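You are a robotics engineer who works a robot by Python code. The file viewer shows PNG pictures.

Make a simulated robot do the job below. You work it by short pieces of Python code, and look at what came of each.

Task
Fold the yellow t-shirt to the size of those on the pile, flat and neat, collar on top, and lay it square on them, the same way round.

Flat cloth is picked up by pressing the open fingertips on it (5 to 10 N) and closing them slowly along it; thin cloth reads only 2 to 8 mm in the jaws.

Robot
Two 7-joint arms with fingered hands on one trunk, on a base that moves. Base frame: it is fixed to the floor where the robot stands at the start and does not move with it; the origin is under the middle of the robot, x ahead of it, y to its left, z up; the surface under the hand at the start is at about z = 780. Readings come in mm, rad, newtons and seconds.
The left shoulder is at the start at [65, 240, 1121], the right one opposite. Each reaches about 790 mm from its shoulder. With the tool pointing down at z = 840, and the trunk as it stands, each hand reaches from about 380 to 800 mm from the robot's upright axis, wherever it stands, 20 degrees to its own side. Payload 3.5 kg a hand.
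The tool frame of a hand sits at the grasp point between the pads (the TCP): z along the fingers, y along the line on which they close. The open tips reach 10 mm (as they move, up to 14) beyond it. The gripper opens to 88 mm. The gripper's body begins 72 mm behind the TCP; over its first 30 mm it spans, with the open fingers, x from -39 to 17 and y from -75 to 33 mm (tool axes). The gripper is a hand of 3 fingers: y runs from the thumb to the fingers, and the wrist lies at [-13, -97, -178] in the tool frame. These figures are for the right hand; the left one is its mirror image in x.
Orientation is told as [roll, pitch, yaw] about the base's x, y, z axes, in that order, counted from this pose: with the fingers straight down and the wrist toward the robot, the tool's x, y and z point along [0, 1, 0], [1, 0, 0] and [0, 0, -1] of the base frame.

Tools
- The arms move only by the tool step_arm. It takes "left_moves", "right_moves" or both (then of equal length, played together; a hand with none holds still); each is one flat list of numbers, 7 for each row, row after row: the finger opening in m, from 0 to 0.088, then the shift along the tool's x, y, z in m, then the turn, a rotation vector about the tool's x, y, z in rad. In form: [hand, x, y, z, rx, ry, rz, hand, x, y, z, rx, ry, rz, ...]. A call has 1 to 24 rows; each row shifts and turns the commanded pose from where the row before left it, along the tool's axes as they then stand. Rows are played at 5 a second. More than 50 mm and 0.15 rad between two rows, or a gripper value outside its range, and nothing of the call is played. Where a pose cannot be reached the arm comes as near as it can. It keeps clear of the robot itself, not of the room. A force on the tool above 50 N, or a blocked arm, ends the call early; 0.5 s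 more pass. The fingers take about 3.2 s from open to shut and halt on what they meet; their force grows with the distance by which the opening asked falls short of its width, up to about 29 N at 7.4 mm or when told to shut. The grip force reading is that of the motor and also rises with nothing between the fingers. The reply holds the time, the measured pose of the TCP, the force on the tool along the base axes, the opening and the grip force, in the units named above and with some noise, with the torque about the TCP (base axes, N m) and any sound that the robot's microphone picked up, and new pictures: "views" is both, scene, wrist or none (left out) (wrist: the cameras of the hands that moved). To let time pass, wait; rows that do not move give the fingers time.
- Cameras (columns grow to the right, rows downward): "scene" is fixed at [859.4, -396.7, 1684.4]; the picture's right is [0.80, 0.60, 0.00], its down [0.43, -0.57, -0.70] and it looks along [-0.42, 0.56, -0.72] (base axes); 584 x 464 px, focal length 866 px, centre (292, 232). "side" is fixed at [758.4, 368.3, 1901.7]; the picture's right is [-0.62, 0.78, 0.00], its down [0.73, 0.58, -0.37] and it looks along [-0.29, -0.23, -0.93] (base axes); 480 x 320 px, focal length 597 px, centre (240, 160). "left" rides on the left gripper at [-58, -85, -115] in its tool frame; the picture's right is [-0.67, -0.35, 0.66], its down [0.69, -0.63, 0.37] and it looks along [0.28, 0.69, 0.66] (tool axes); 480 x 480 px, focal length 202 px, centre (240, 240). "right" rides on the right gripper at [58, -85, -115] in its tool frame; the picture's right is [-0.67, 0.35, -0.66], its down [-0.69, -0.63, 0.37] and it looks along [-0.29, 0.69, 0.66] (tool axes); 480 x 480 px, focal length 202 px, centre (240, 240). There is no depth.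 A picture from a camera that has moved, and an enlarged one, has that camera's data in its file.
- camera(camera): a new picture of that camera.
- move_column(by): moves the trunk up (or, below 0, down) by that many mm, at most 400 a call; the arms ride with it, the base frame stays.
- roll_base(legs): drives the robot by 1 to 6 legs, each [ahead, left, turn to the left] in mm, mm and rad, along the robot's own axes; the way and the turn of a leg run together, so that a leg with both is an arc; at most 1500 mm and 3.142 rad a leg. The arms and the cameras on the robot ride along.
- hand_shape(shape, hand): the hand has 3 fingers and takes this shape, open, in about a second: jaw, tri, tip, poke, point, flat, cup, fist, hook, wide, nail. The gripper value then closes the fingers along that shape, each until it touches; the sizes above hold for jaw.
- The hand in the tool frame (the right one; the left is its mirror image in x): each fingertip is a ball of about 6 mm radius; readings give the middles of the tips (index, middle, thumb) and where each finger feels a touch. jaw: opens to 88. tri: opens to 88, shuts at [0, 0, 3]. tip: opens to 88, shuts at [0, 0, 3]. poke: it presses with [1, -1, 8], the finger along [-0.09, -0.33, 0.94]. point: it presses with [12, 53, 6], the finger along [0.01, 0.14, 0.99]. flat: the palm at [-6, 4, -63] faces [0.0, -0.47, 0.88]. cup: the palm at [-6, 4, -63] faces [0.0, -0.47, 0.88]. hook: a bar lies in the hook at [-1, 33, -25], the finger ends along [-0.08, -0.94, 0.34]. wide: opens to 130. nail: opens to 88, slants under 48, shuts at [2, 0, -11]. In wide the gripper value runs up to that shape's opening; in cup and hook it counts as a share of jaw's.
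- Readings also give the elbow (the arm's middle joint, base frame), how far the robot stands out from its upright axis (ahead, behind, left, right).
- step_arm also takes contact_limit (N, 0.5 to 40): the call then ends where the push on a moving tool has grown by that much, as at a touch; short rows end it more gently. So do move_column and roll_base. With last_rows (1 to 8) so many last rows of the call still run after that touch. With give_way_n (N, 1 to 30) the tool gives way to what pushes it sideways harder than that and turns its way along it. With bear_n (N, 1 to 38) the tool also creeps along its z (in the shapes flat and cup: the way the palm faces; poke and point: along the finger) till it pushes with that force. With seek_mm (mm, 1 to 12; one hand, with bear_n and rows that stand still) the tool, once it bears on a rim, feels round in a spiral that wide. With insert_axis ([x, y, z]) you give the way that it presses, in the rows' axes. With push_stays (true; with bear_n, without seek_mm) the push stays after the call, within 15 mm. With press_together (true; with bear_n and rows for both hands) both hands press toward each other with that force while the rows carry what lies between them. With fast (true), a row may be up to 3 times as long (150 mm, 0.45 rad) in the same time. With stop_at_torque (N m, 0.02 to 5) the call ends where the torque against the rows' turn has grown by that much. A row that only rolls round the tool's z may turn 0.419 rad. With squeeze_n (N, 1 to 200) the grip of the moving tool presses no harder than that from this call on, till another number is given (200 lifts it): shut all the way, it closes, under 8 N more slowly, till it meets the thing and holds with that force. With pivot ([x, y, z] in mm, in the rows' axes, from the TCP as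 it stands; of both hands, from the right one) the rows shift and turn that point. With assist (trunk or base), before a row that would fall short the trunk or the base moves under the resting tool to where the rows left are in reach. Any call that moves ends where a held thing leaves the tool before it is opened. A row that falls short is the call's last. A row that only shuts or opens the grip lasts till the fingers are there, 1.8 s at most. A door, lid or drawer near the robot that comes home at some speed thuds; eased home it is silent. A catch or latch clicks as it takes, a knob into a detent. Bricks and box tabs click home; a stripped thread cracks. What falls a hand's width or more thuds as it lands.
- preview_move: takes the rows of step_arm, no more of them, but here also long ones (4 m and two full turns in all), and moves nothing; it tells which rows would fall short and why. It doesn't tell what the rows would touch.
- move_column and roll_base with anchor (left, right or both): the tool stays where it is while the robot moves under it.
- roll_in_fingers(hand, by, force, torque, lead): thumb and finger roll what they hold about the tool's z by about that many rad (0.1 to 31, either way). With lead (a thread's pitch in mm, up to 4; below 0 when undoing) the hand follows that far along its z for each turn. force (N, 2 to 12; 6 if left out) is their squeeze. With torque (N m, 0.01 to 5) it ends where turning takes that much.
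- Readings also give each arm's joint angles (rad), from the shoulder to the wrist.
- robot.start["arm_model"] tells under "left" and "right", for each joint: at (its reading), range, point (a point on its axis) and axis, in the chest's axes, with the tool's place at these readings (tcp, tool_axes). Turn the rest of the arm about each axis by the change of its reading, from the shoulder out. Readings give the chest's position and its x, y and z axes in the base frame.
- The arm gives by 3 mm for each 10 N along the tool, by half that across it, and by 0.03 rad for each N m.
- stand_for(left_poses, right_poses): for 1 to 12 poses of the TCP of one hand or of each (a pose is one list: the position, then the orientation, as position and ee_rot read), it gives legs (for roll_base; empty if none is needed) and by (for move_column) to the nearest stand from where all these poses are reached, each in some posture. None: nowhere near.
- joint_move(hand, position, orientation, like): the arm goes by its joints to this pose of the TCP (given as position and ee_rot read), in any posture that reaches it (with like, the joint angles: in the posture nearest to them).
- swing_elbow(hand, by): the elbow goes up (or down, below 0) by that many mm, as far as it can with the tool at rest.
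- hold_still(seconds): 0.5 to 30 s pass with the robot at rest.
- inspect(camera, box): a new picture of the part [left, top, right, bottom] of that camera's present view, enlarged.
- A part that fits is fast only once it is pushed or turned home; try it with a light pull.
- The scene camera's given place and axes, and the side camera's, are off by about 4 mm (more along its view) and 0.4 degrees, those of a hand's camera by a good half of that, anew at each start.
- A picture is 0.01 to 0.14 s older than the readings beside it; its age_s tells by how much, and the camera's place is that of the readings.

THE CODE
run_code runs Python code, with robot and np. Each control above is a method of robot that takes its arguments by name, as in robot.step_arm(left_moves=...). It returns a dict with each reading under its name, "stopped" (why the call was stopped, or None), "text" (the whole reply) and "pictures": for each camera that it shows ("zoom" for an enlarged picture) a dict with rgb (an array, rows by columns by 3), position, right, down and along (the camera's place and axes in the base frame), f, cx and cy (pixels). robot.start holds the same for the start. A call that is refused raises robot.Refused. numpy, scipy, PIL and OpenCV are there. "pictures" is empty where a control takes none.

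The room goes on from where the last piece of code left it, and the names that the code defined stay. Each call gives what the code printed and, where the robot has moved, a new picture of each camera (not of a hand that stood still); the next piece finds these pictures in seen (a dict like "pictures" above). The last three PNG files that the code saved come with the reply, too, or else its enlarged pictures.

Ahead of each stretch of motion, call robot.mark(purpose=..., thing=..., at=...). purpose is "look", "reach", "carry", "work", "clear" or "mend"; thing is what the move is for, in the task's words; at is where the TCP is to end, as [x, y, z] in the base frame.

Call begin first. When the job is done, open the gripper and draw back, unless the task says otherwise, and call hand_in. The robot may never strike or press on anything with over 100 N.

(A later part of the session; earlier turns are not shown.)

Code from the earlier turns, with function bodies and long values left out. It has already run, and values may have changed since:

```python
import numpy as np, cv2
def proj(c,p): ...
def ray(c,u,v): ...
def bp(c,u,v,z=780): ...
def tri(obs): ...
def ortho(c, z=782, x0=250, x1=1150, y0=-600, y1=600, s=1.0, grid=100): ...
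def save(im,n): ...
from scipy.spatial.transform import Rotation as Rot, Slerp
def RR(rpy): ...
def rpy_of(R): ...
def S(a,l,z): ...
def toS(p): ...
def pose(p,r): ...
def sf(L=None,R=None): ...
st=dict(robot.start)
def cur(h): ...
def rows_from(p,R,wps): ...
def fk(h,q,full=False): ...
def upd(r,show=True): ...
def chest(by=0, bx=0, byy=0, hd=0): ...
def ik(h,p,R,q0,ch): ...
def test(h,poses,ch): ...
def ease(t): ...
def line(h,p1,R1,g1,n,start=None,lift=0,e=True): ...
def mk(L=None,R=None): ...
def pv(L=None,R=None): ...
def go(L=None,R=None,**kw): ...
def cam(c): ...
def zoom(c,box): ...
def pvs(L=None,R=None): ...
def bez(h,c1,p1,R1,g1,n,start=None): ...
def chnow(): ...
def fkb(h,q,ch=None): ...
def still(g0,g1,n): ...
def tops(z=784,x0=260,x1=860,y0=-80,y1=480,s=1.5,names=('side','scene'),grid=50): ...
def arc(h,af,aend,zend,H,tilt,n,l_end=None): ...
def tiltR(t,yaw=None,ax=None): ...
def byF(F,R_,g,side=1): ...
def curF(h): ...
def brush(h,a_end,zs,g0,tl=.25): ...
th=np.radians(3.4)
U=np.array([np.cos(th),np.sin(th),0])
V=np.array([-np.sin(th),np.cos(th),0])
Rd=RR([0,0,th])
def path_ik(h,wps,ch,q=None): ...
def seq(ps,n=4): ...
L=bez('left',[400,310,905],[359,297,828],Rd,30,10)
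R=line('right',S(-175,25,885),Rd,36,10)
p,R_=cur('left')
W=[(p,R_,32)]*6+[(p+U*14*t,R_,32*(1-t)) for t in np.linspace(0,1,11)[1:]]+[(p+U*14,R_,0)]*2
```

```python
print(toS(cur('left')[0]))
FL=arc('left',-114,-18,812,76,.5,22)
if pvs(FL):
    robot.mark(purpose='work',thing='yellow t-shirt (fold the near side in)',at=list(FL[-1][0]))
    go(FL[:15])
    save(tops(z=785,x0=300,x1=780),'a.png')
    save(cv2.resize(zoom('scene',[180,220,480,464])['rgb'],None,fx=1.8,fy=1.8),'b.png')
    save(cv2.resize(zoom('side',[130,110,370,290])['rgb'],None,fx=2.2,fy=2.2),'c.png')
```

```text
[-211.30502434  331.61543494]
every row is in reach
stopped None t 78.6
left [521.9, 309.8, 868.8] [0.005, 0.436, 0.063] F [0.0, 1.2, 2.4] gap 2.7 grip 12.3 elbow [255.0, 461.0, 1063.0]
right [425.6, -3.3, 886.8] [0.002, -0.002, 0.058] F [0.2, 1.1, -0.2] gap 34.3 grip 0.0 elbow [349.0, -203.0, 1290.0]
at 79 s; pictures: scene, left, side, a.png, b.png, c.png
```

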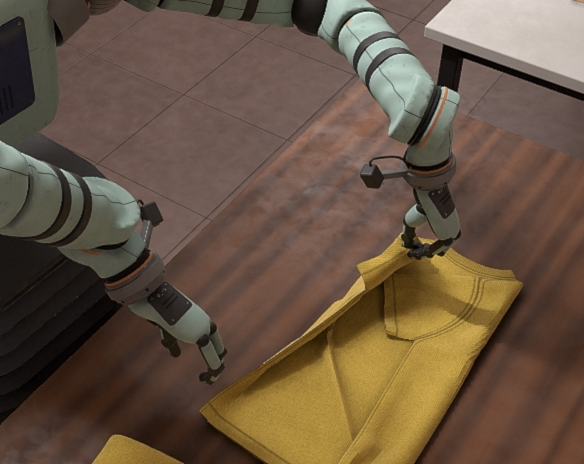

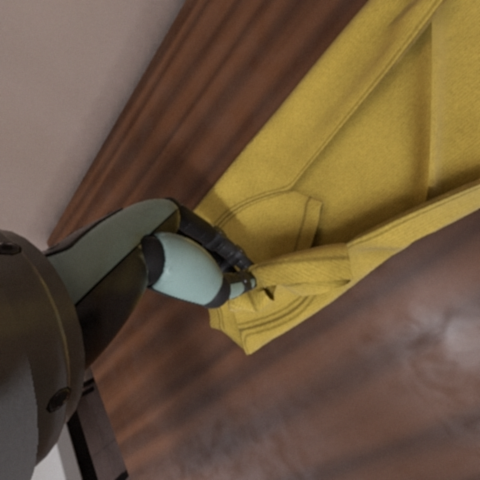

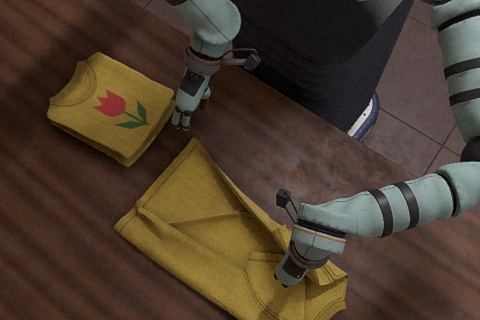

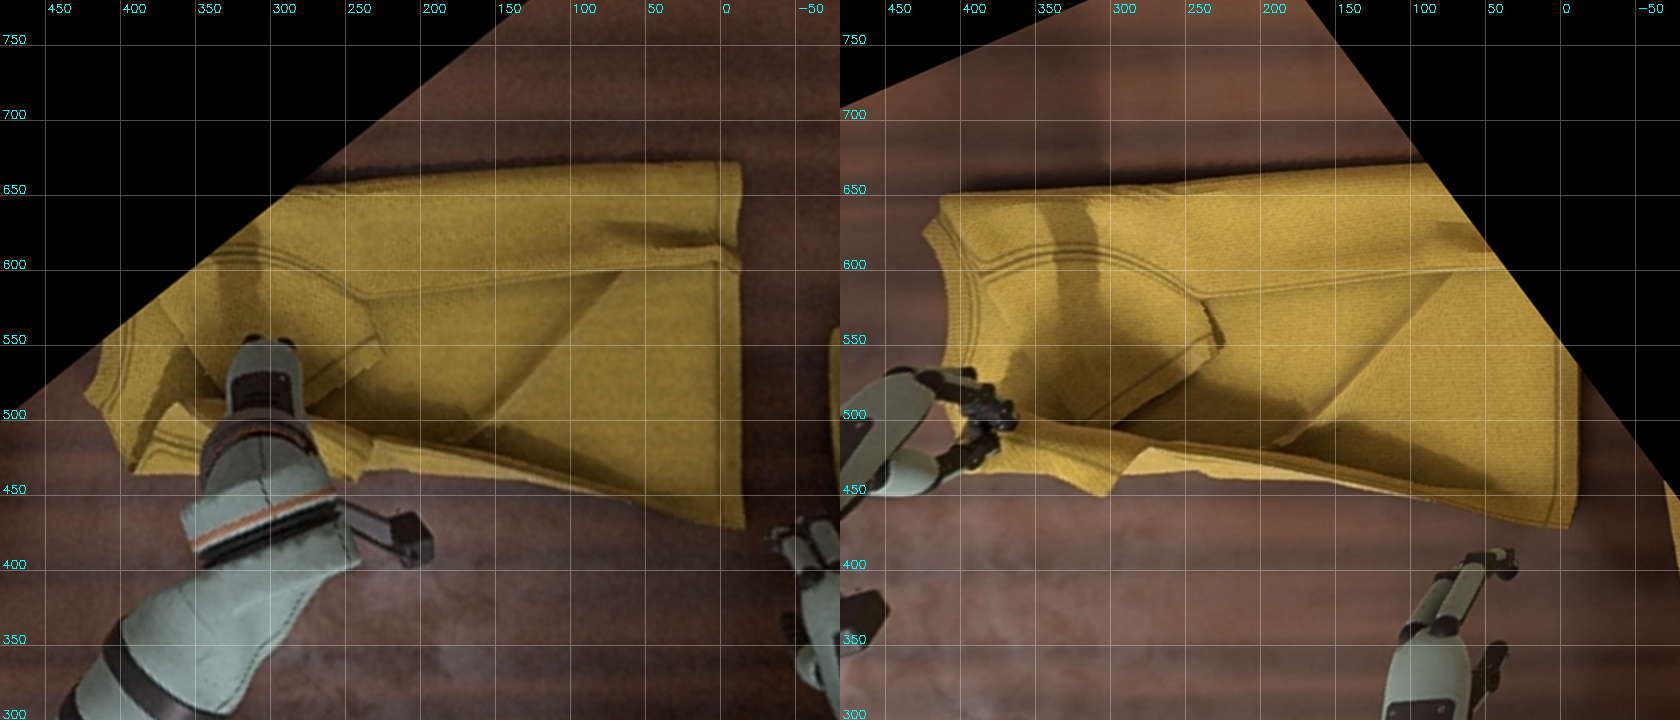

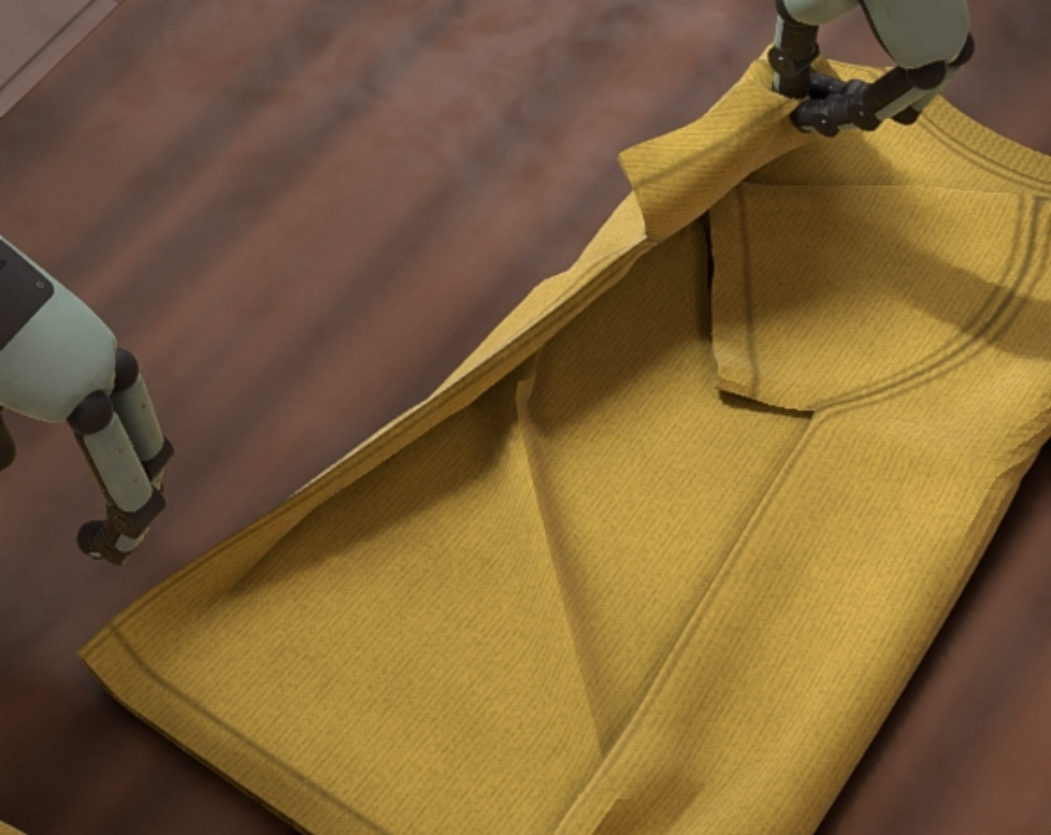

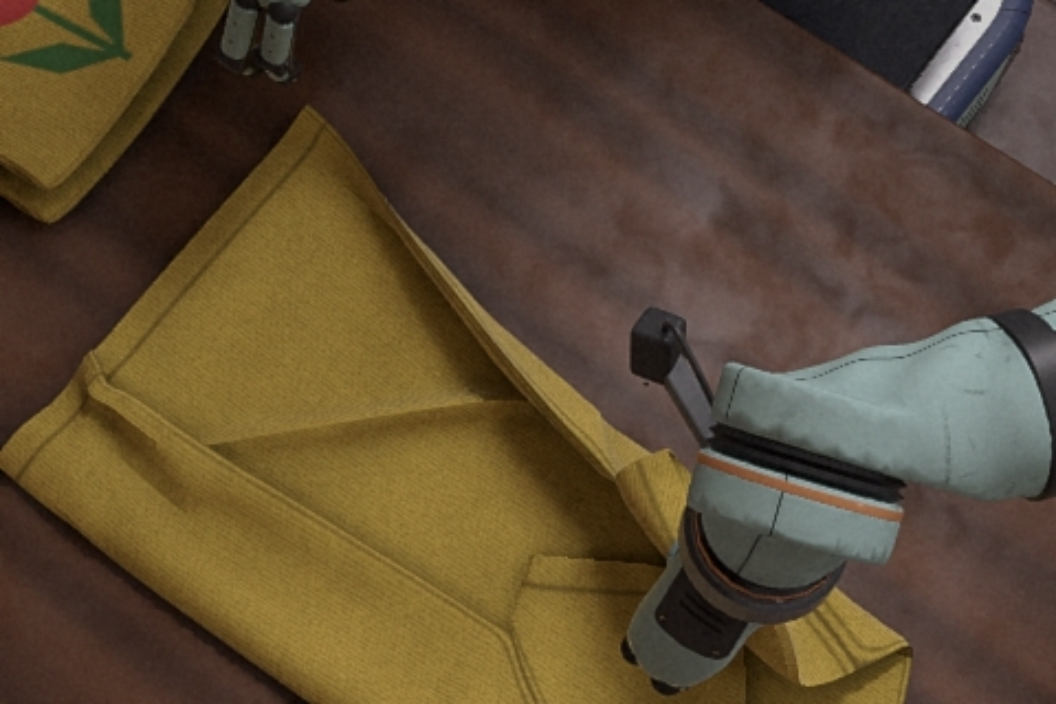

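```python
zc=zoom('scene',[180,220,480,464]);zs=zoom('side',[130,110,370,290])
print('corner',tri([(zc,80/1.8,655/1.8),(zs,308/2.2,105/2.2)]));print('hemline',tri([(zc,113/1.8,622/1.8),(zs,326/2.2,124/2.2)]));print('pit',tri([(zc,645/1.8,238/1.8),(zs,617/2.2,476/2.2)]))
sc=np.array([(80,655),(113,620),(170,580),(230,540),(300,497),(400,428),(500,350)])/1.8
sd=np.array([(308,105),(328,123),(355,155),(385,200),(420,250),(470,320),(530,398)])/2.2
def dens(a,n=30): return np.vstack([np.linspace(a[i],a[i+1],n,endpoint=False) for i in range(len(a)-1)])
for u in sc[1:6]:
    best=min((tri([(zc,*u),(zs,*w)]) for w in dens(sd)),key=lambda r:np.abs(r[1]).sum());print(np.round(best[0],1))
zr=zoom('right',[60,130,290,360]);save(cv2.resize(zr['rgb'],None,fx=2,fy=2),'a.png')
```

```text
corner (array([432.9068    , -11.38541629, 797.4644807 ]), [array([-1.6, -1. ]), array([-0.3,  0.9])])
hemline (array([435.87847045,   3.91460452, 801.45152799]), [array([-0.8, -0.5]), array([-0.1,  0.4])])
pit (array([499.52774104, 237.85796133, 833.2787401 ]), [array([-2.6, -1.5]), array([-0.8,  1.7])])
[433.9   6.5 797.2]
[440.2  30.3 799.1]
[449.1  53.3 804.8]
[458.7  81.5 807.2]
[472.9 122.6 815.4]
at 79 s; pictures: a.png
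```

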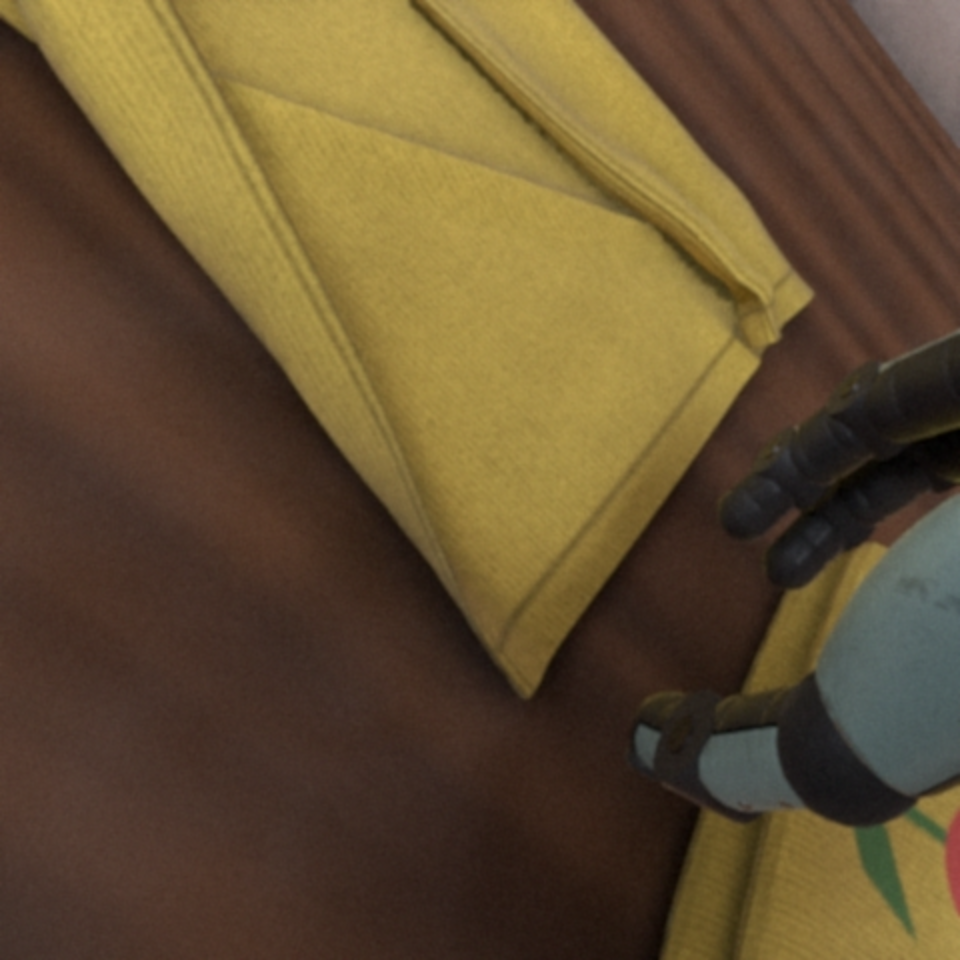

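```python
robot.mark(purpose='reach',thing='yellow t-shirt (near side seam at the hem)',at=[446,33,794])
Rm=RR([0,-.1,-.15])
W=bez('right',[445,33,860],[445,33,794.5],Rm,30,9)
if pvs(None,W):
    go(None,W)
    save(cv2.resize(zoom('right',[160,210,290,340])['rgb'],None,fx=1.5,fy=1.5),'a.png')
    p,R_=cur('right');print(st['right_fingertips'])
    W=[(p+U*2*t,R_,30*(1-t)) for t in np.linspace(0,1,8)[1:]];W+=[W[-1]]*2
    go(None,W,squeeze_n=11);print(st['right_fingertips'])
    save(cv2.resize(zoom('right',[160,210,290,340])['rgb'],None,fx=1.5,fy=1.5),'b.png')
    save(cv2.resize(zoom('scene',[170,340,310,464])['rgb'],None,fx=1.5,fy=1.5),'c.png')
```

```text
every row is in reach
stopped None t 81.5
left [521.5, 309.9, 868.9] [0.003, 0.438, 0.063] F [-0.4, 1.0, 1.7] gap 2.7 grip 12.3 elbow [255.0, 461.0, 1063.0]
right [444.8, 32.8, 794.5] [-0.009, -0.098, -0.152] F [0.3, 1.6, 0.9] gap 30.3 grip 0.0 elbow [356.0, -127.0, 1199.0]
[[5.1, 21.6, 4.4], [-9.1, 21.9, 3.5], [-0.2, -22.0, 2.2]]
stopped None t 85.3
left [521.5, 309.9, 868.8] [0.003, 0.438, 0.063] F [-0.2, 1.1, 1.7] gap 2.7 grip 11.6 elbow [255.0, 461.0, 1063.0]
right [447.2, 32.7, 794.9] [-0.009, -0.098, -0.15] F [-0.1, 1.5, -0.2] gap 6.5 grip 11.8 elbow [356.0, -128.0, 1199.0]
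[[4.8, 7.0, 3.1], [-8.7, 8.3, 2.5], [1.2, -5.9, 1.6]]
at 85 s; pictures: scene, right, side, a.png, b.png, c.png
```

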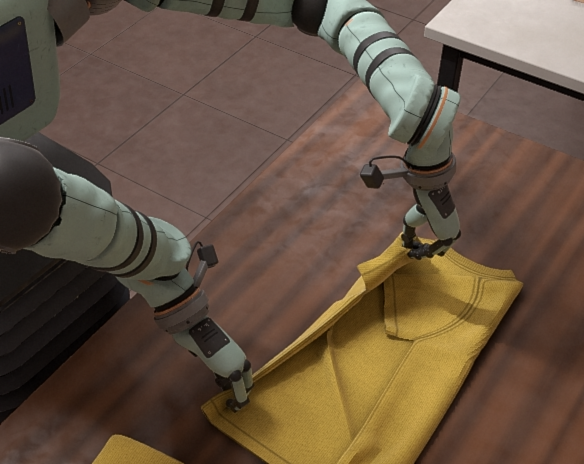

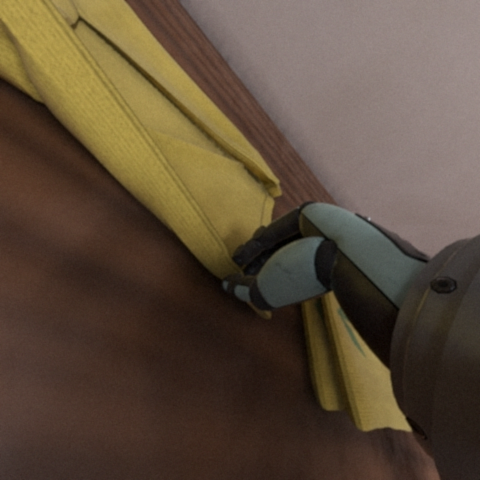

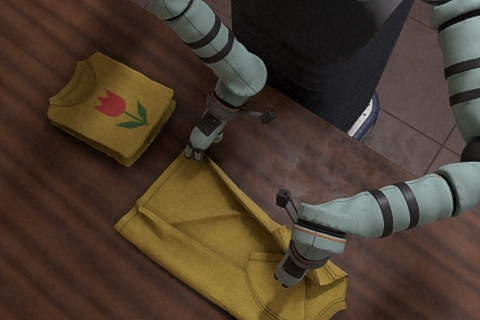

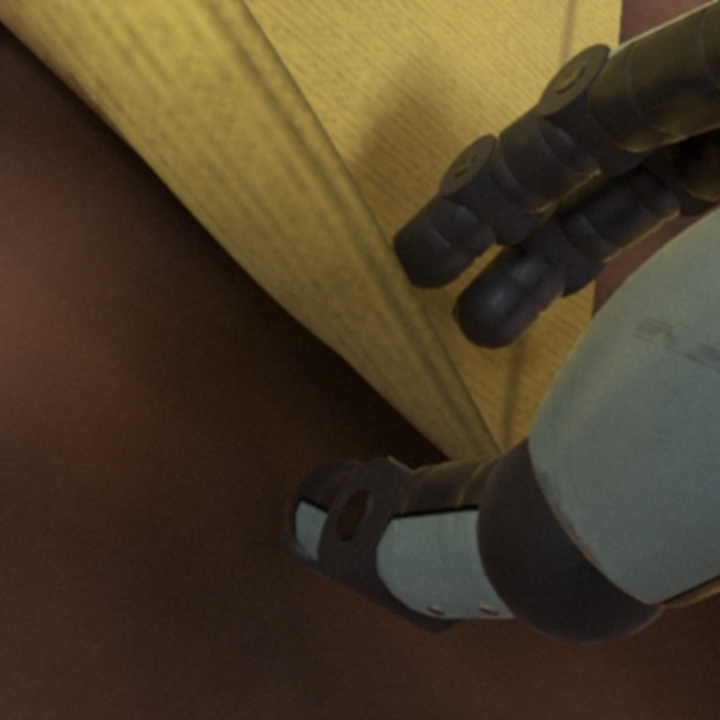

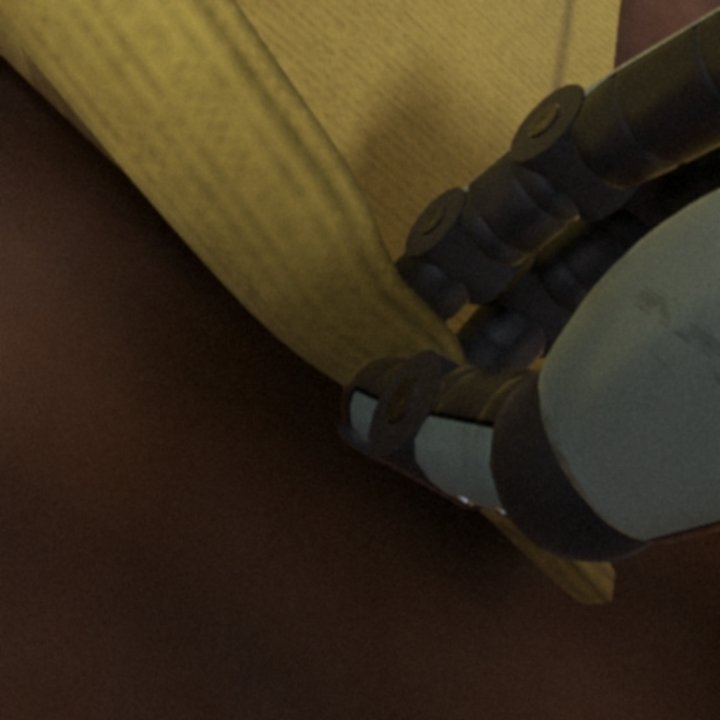

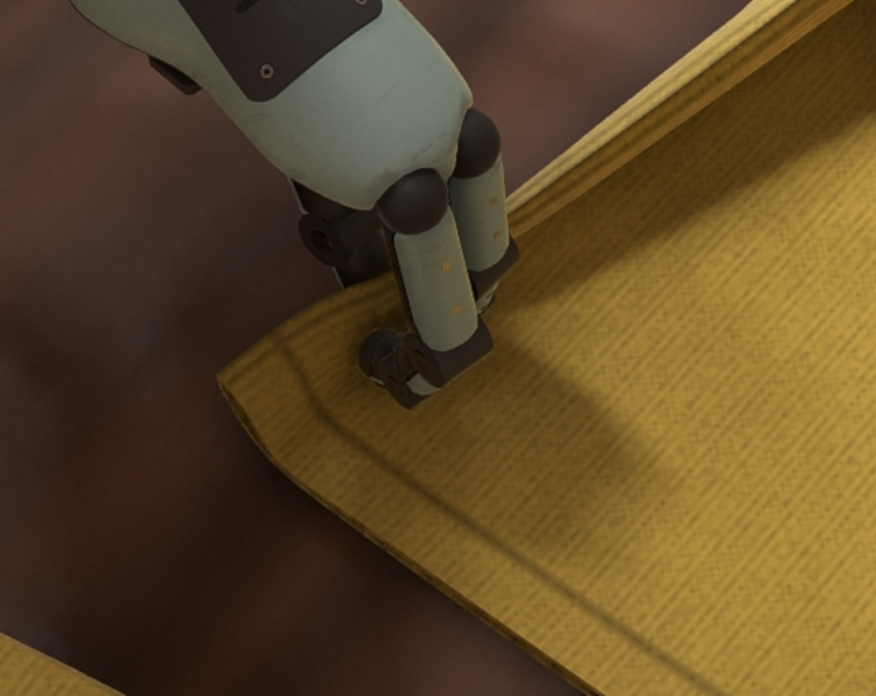

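```python
p,R_=cur('right');n=14;R=[]
for i in range(1,n+1):
    t=i/n;ph=np.pi*t;s=(1-np.cos(ph))/2
    q=np.array([p[0]+(537-p[0])*s,p[1]+(20-p[1])*ease(min(1,t*2.2))+2*s,p[2]+(804-p[2])*s+41*np.sin(ph)])
    R.append((q,Rot.from_rotvec(V*(-.1+.7*ease(t))).as_matrix()@RR([0,0,-.15+(th+.15)*min(1,2*t)]),0))
pl,Rl=cur('left')
L=[(pl,Rl,0)]*7+FL[15:]
if pvs(L,R):
    robot.mark(purpose='work',thing='yellow t-shirt (fold the near side in)',at=list(R[-1][0]))
    go(L,R)
    save(tops(z=788,x0=400,x1=760),'a.png')
    save(cv2.resize(zoom('scene',[220,220,530,464])['rgb'],None,fx=1.8,fy=1.8),'b.png')
    save(cv2.resize(zoom('side',[110,140,370,320])['rgb'],None,fx=2.2,fy=2.2),'c.png')
```

```text
every row is in reach
stopped None t 88.6
left [565.5, 311.7, 812.1] [0.002, 0.497, 0.061] F [-0.3, 1.2, 1.3] gap 2.7 grip 11.6 elbow [289.0, 414.0, 1037.0]
right [537.0, 22.8, 804.1] [0.009, 0.597, 0.066] F [-0.3, 0.9, -0.6] gap 5.4 grip 11.1 elbow [370.0, -172.0, 1137.0]
at 89 s; pictures: scene, right, left, side, a.png, b.png, c.png
```

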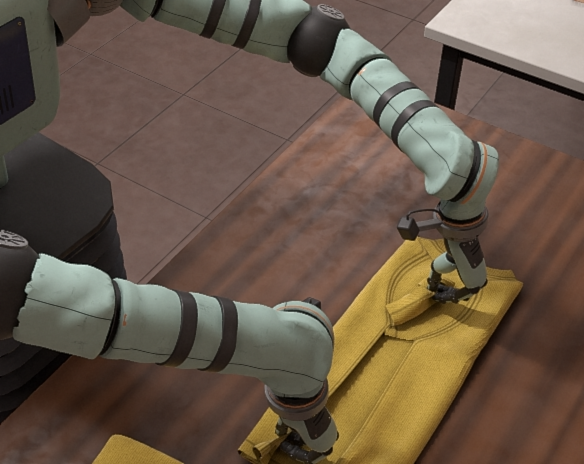

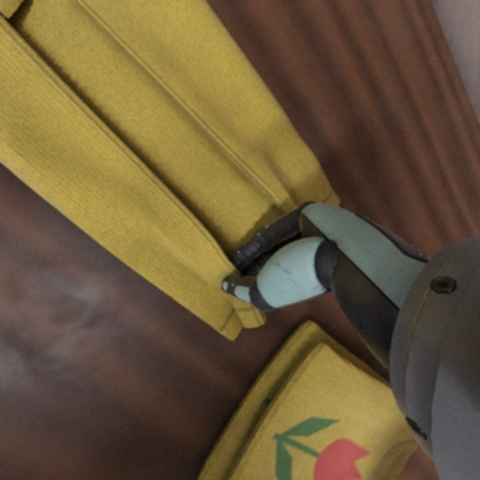

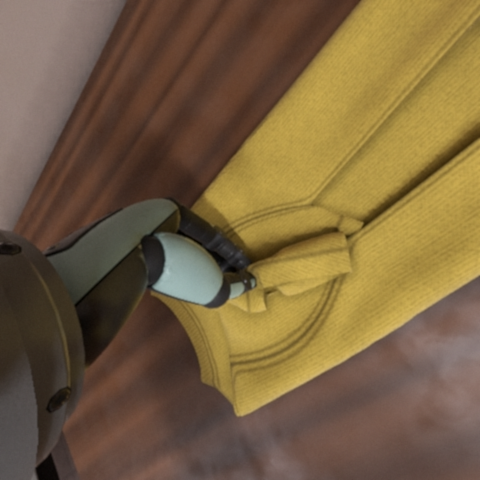

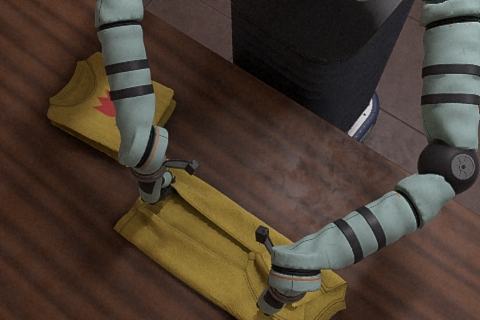

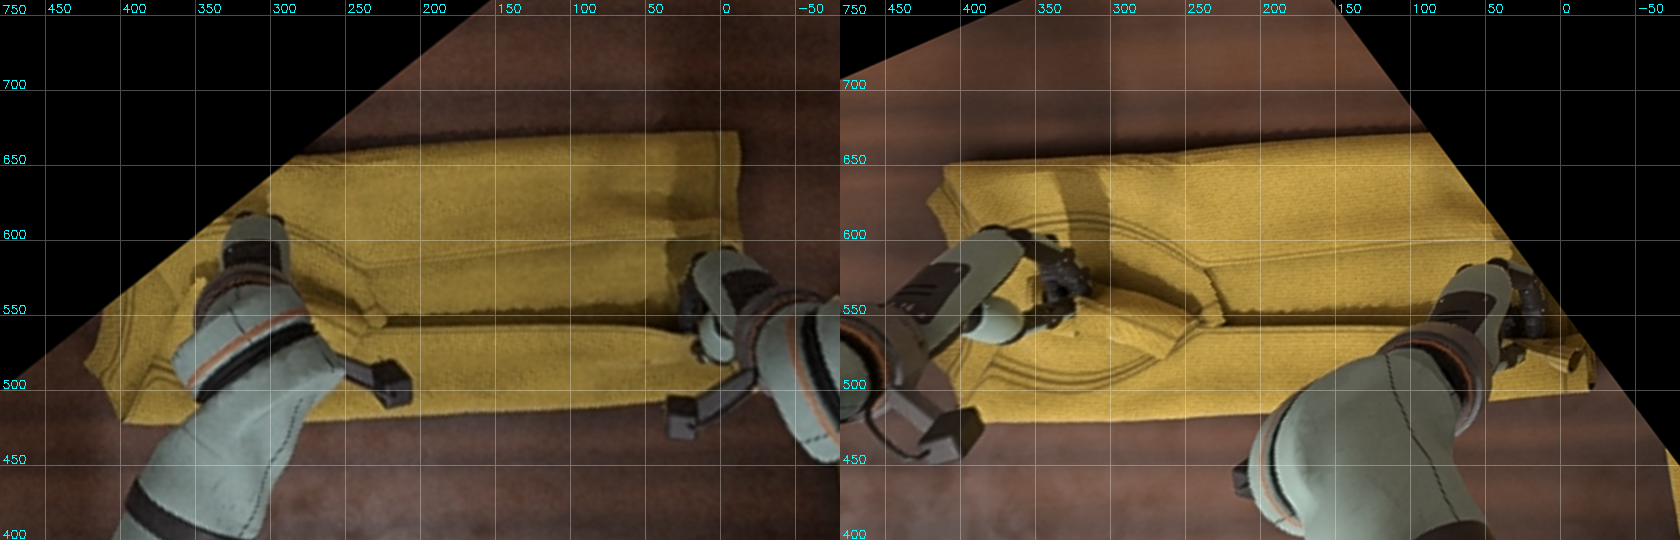

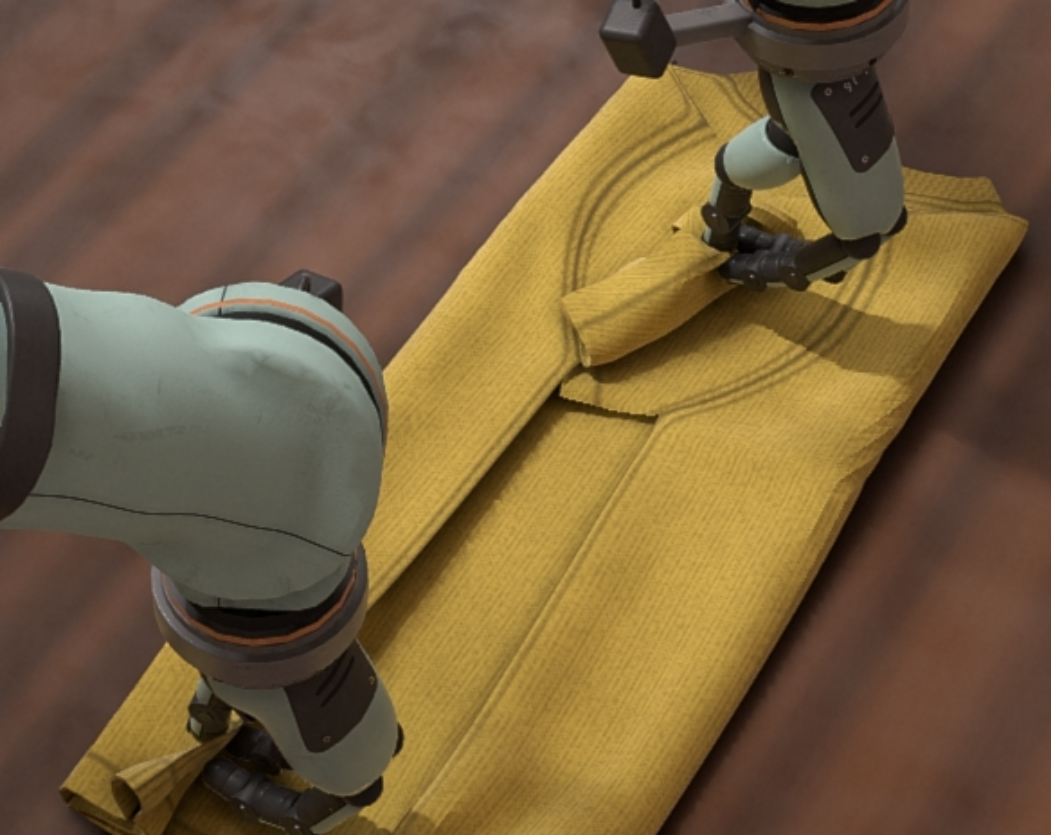

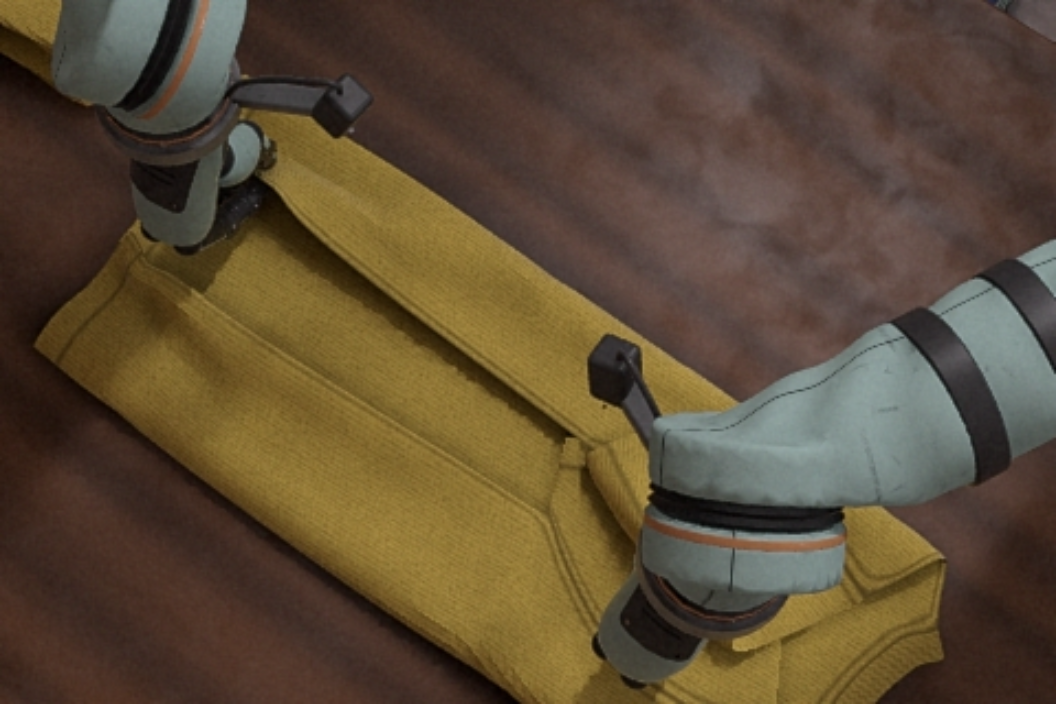

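```python
def curT(h):
    p,R_=cur(h);t=np.array(st[h+'_fingertips']);return p+R_@t[2]
TL,TR=curT('left'),curT('right');print(TL,TR)
L=[];R=[]
for i in range(1,8):
    t=i/7
    L.append(byF(TL+np.array([-6,0,3])*t,tiltR(.5-.7*t),6+28*t,-1))
    R.append(byF(TR+np.array([-6,0,0])*t,tiltR(.6-.8*t),8+26*t,-1))
print([np.round((w[0]+w[1]@np.array([0,w[2]/2+6,3]))[2]) for w in L],[np.round((w[0]+w[1]@np.array([0,w[2]/2+6,3]))[2]) for w in R])
if pvs(L,R):
    robot.mark(purpose='work',thing='yellow t-shirt (let go of the near flap)',at=list(L[-1][0]))
    go(L,R)
    save(np.hstack([zoom('left',[170,180,390,400])['rgb'],zoom('right',[160,210,320,370])['rgb']]),'a.png')
    save(cv2.resize(zoom('scene',[220,220,530,464])['rgb'],None,fx=1.8,fy=1.8),'b.png')
    save(cv2.resize(zoom('side',[110,140,370,320])['rgb'],None,fx=2.2,fy=2.2),'c.png')
```

```text
[560.91787722 311.92287735 813.5506814 ] [530.37160191  23.78382831 806.02780203]
[np.float64(805.0), np.float64(807.0), np.float64(809.0), np.float64(812.0), np.float64(816.0), np.float64(820.0), np.float64(826.0)] [np.float64(795.0), np.float64(796.0), np.float64(798.0), np.float64(801.0), np.float64(805.0), np.float64(810.0), np.float64(815.0)]
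every row is in reach
stopped None t 90.7
left [576.8, 314.2, 823.8] [0.002, -0.199, 0.059] F [0.9, -0.8, 1.7] gap 32.0 grip 0.0 elbow [199.0, 468.0, 1000.0]
right [546.5, 24.4, 813.6] [-0.003, -0.197, 0.063] F [0.3, 1.3, -0.5] gap 33.0 grip 0.1 elbow [365.0, -159.0, 1204.0]
at 91 s; pictures: scene, right, left, side, a.png, b.png, c.png
```

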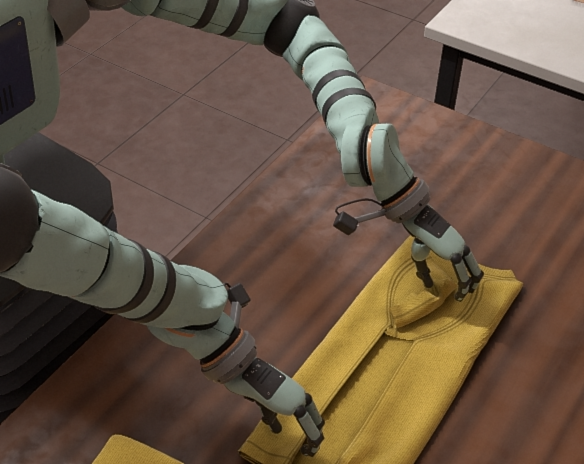

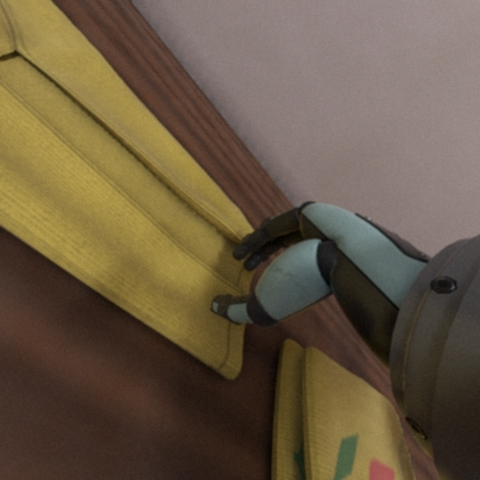

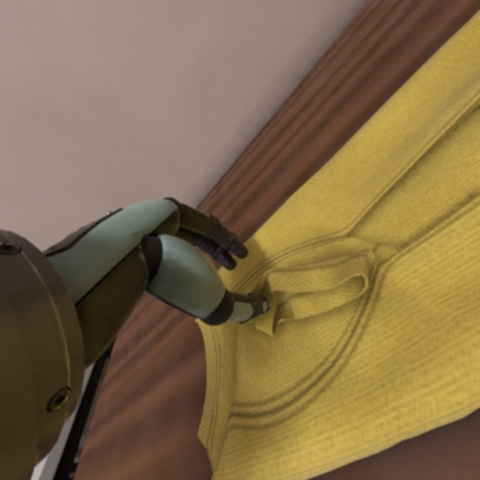

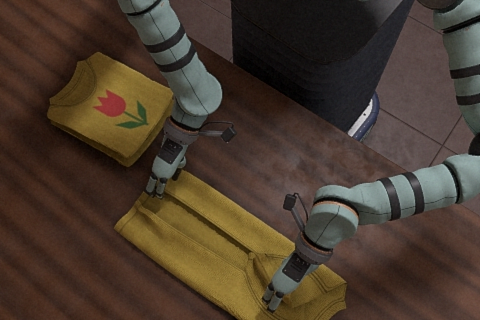

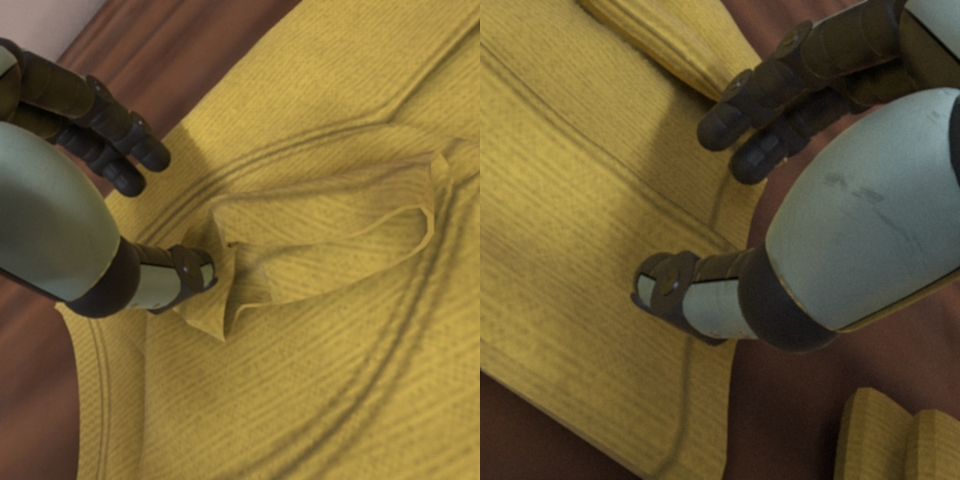

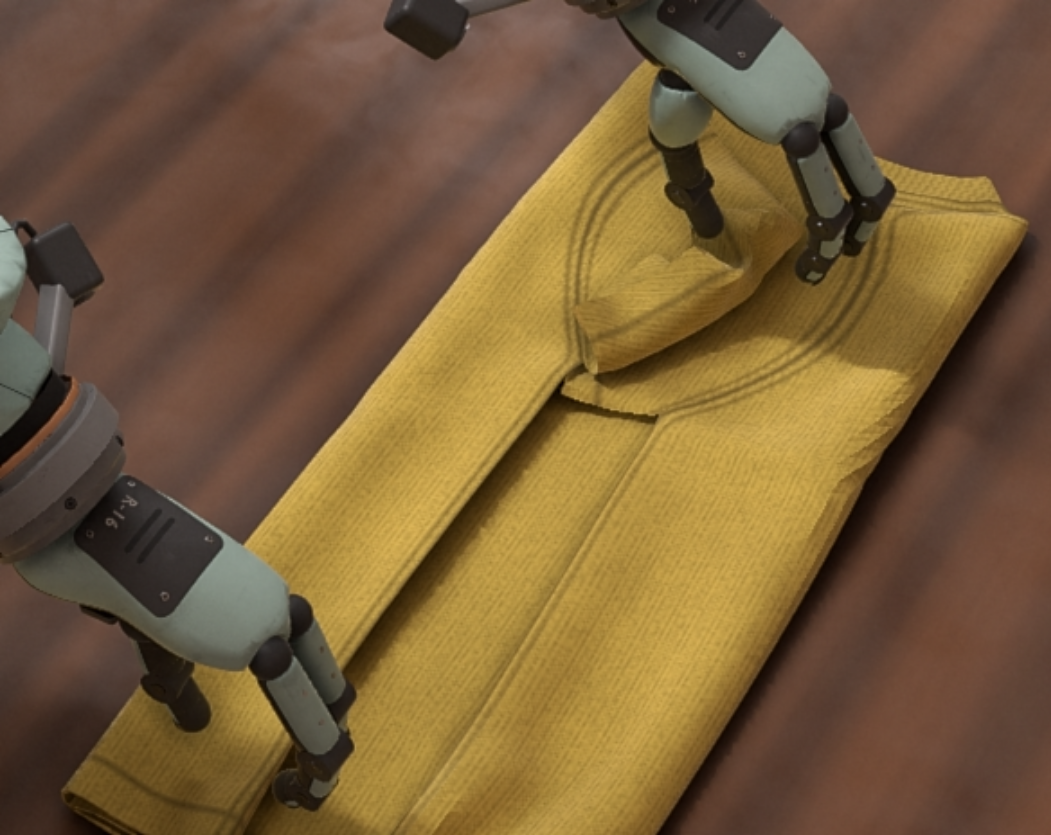

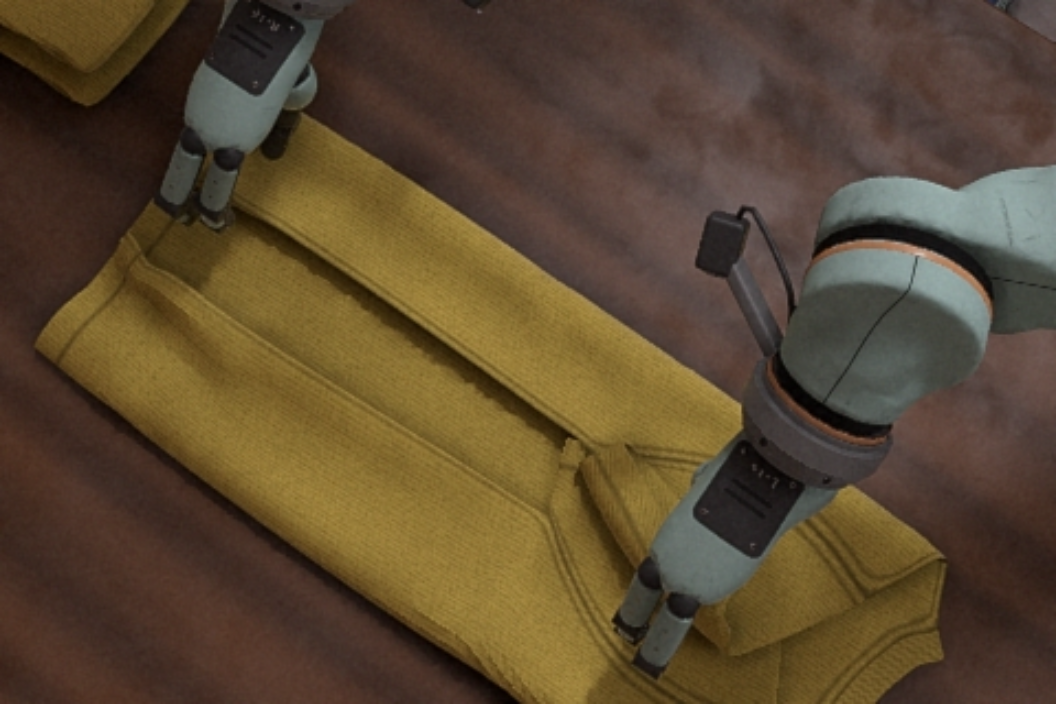

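```python
zl=zoom('left',[200,200,400,400]);zc=zoom('scene',[370,250,480,350]);zs=zoom('side',[230,225,320,305])
for z,n in((800,'a.png'),(815,'b.png')):
    save(np.hstack([ortho(c,z=z,x0=490,x1=620,y0=220,y1=370,s=3.6,grid=20) for c in (zs,zl,zc)]),n)
save(np.hstack([cv2.resize(zl['rgb'],(780,780)),cv2.resize(zc['rgb'],(982,780))]),'c.png')
```

```text
at 91 s; pictures: a.png, b.png, c.png
```

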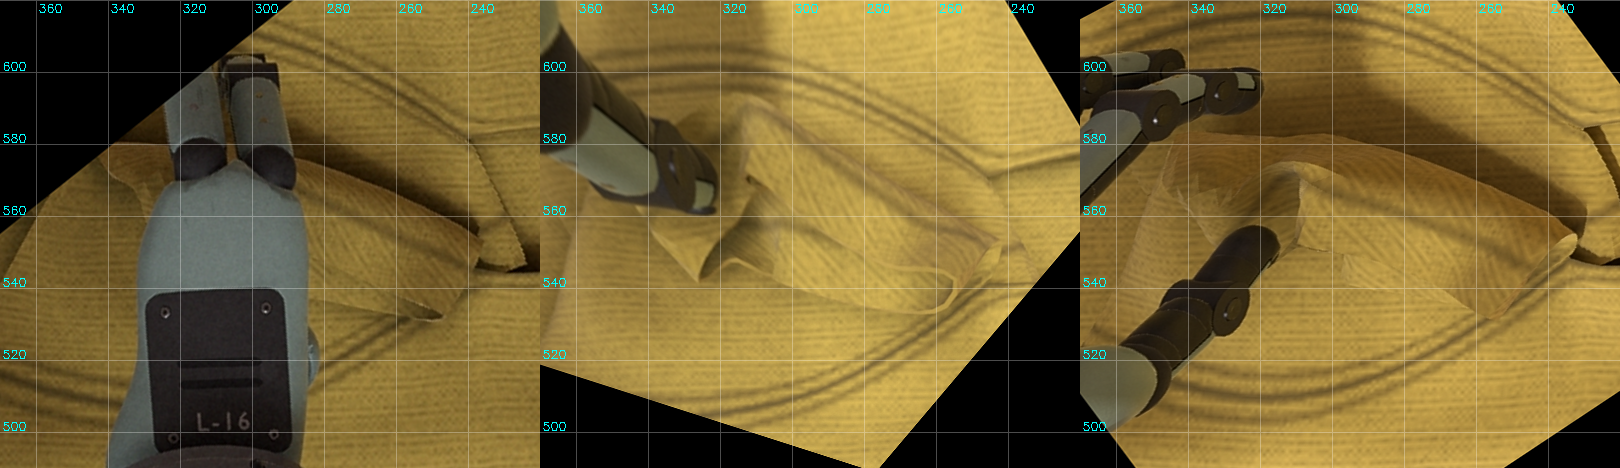

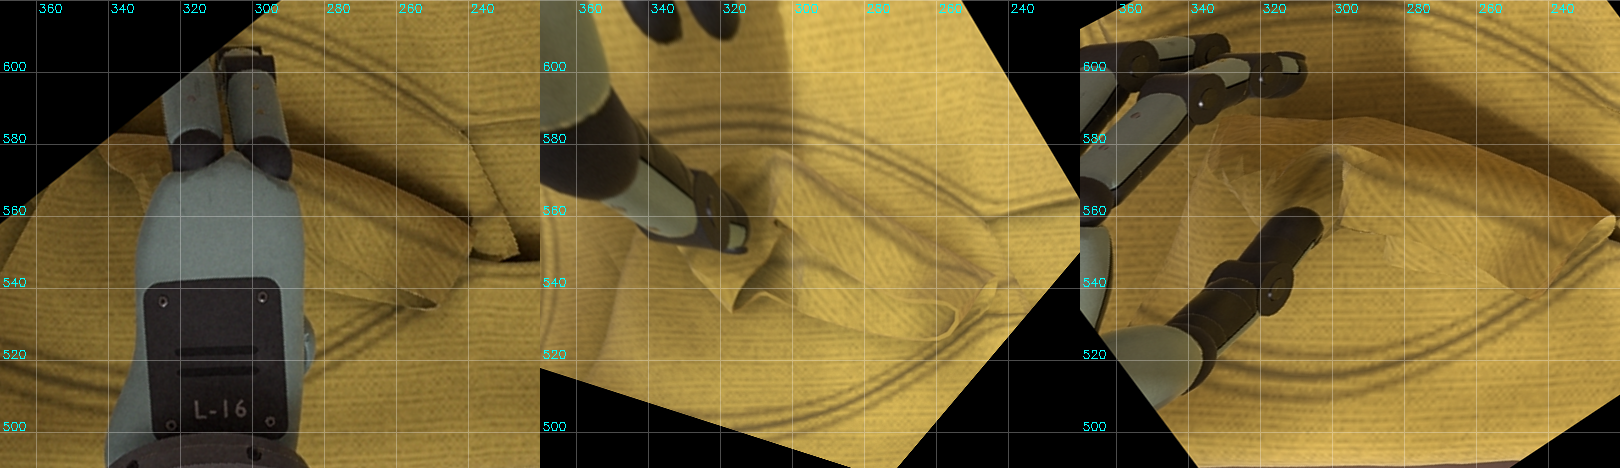

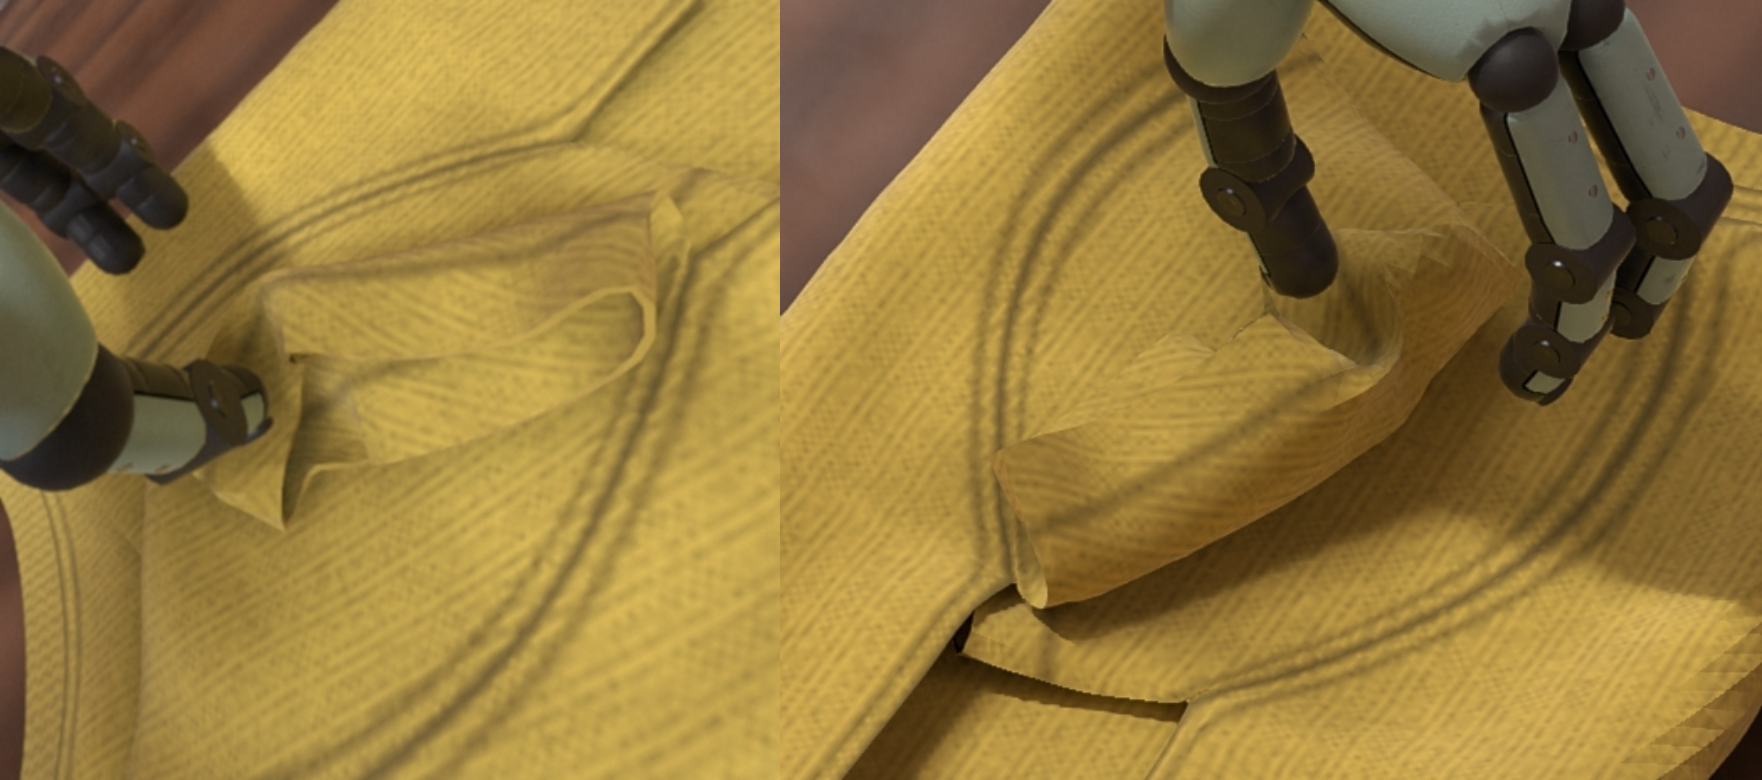

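```python
T=curT('left');print(T)
pts=[(552,312,822,-.26,38),(542,311,826,-.33,43),(529,310,820,-.4,48),(521,309,808,-.45,50),(521,309,800.5,-.45,50),(528,309,799.5,-.45,50),(536,309,799.5,-.45,50),(544,310,801,-.45,50),(551,310,806,-.45,50),(559,311,813,-.44,50),(568,311,818,-.42,50),(578,312,820,-.4,50),(588,312,818,-.37,50),(597,313,813,-.34,50),(606,313,808,-.31,50),(615,314,805,-.28,50),(623,314,805,-.25,50),(629,314,812,-.2,50),(632,314,828,-.12,48),(628,312,846,-.05,46)]
L=[byF([x,y,z],tiltR(t),g,-1) for x,y,z,t,g in pts]
R=line('right',[546,15,850],Rd,34,6);R+=[R[-1]]*(len(L)-6)
if pvs(L,R):
    robot.mark(purpose='mend',thing='yellow t-shirt (turn the rolled sleeve end flat)',at=list(L[-1][0]))
    go(L,R)
    save(tops(z=790,x0=400,x1=760),'a.png')
    save(cv2.resize(zoom('scene',[330,220,530,380])['rgb'],None,fx=1.8,fy=1.8),'b.png')
    save(cv2.resize(zoom('side',[200,200,370,320])['rgb'],None,fx=2.2,fy=2.2),'c.png')
```

```text
[554.88214915 312.60963028 816.91969925]
every row is in reach
stopped None t 95.3
left [656.2, 313.8, 850.5] [-0.003, -0.047, 0.059] F [0.7, -0.3, 0.6] gap 45.9 grip 0.1 elbow [279.0, 425.0, 1037.0]
right [545.4, 15.7, 850.2] [-0.002, -0.002, 0.058] F [-1.2, 1.8, -0.5] gap 33.0 grip 0.0 elbow [363.0, -183.0, 1240.0]
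at 95 s; pictures: scene, right, left, side, a.png, b.png, c.png
```

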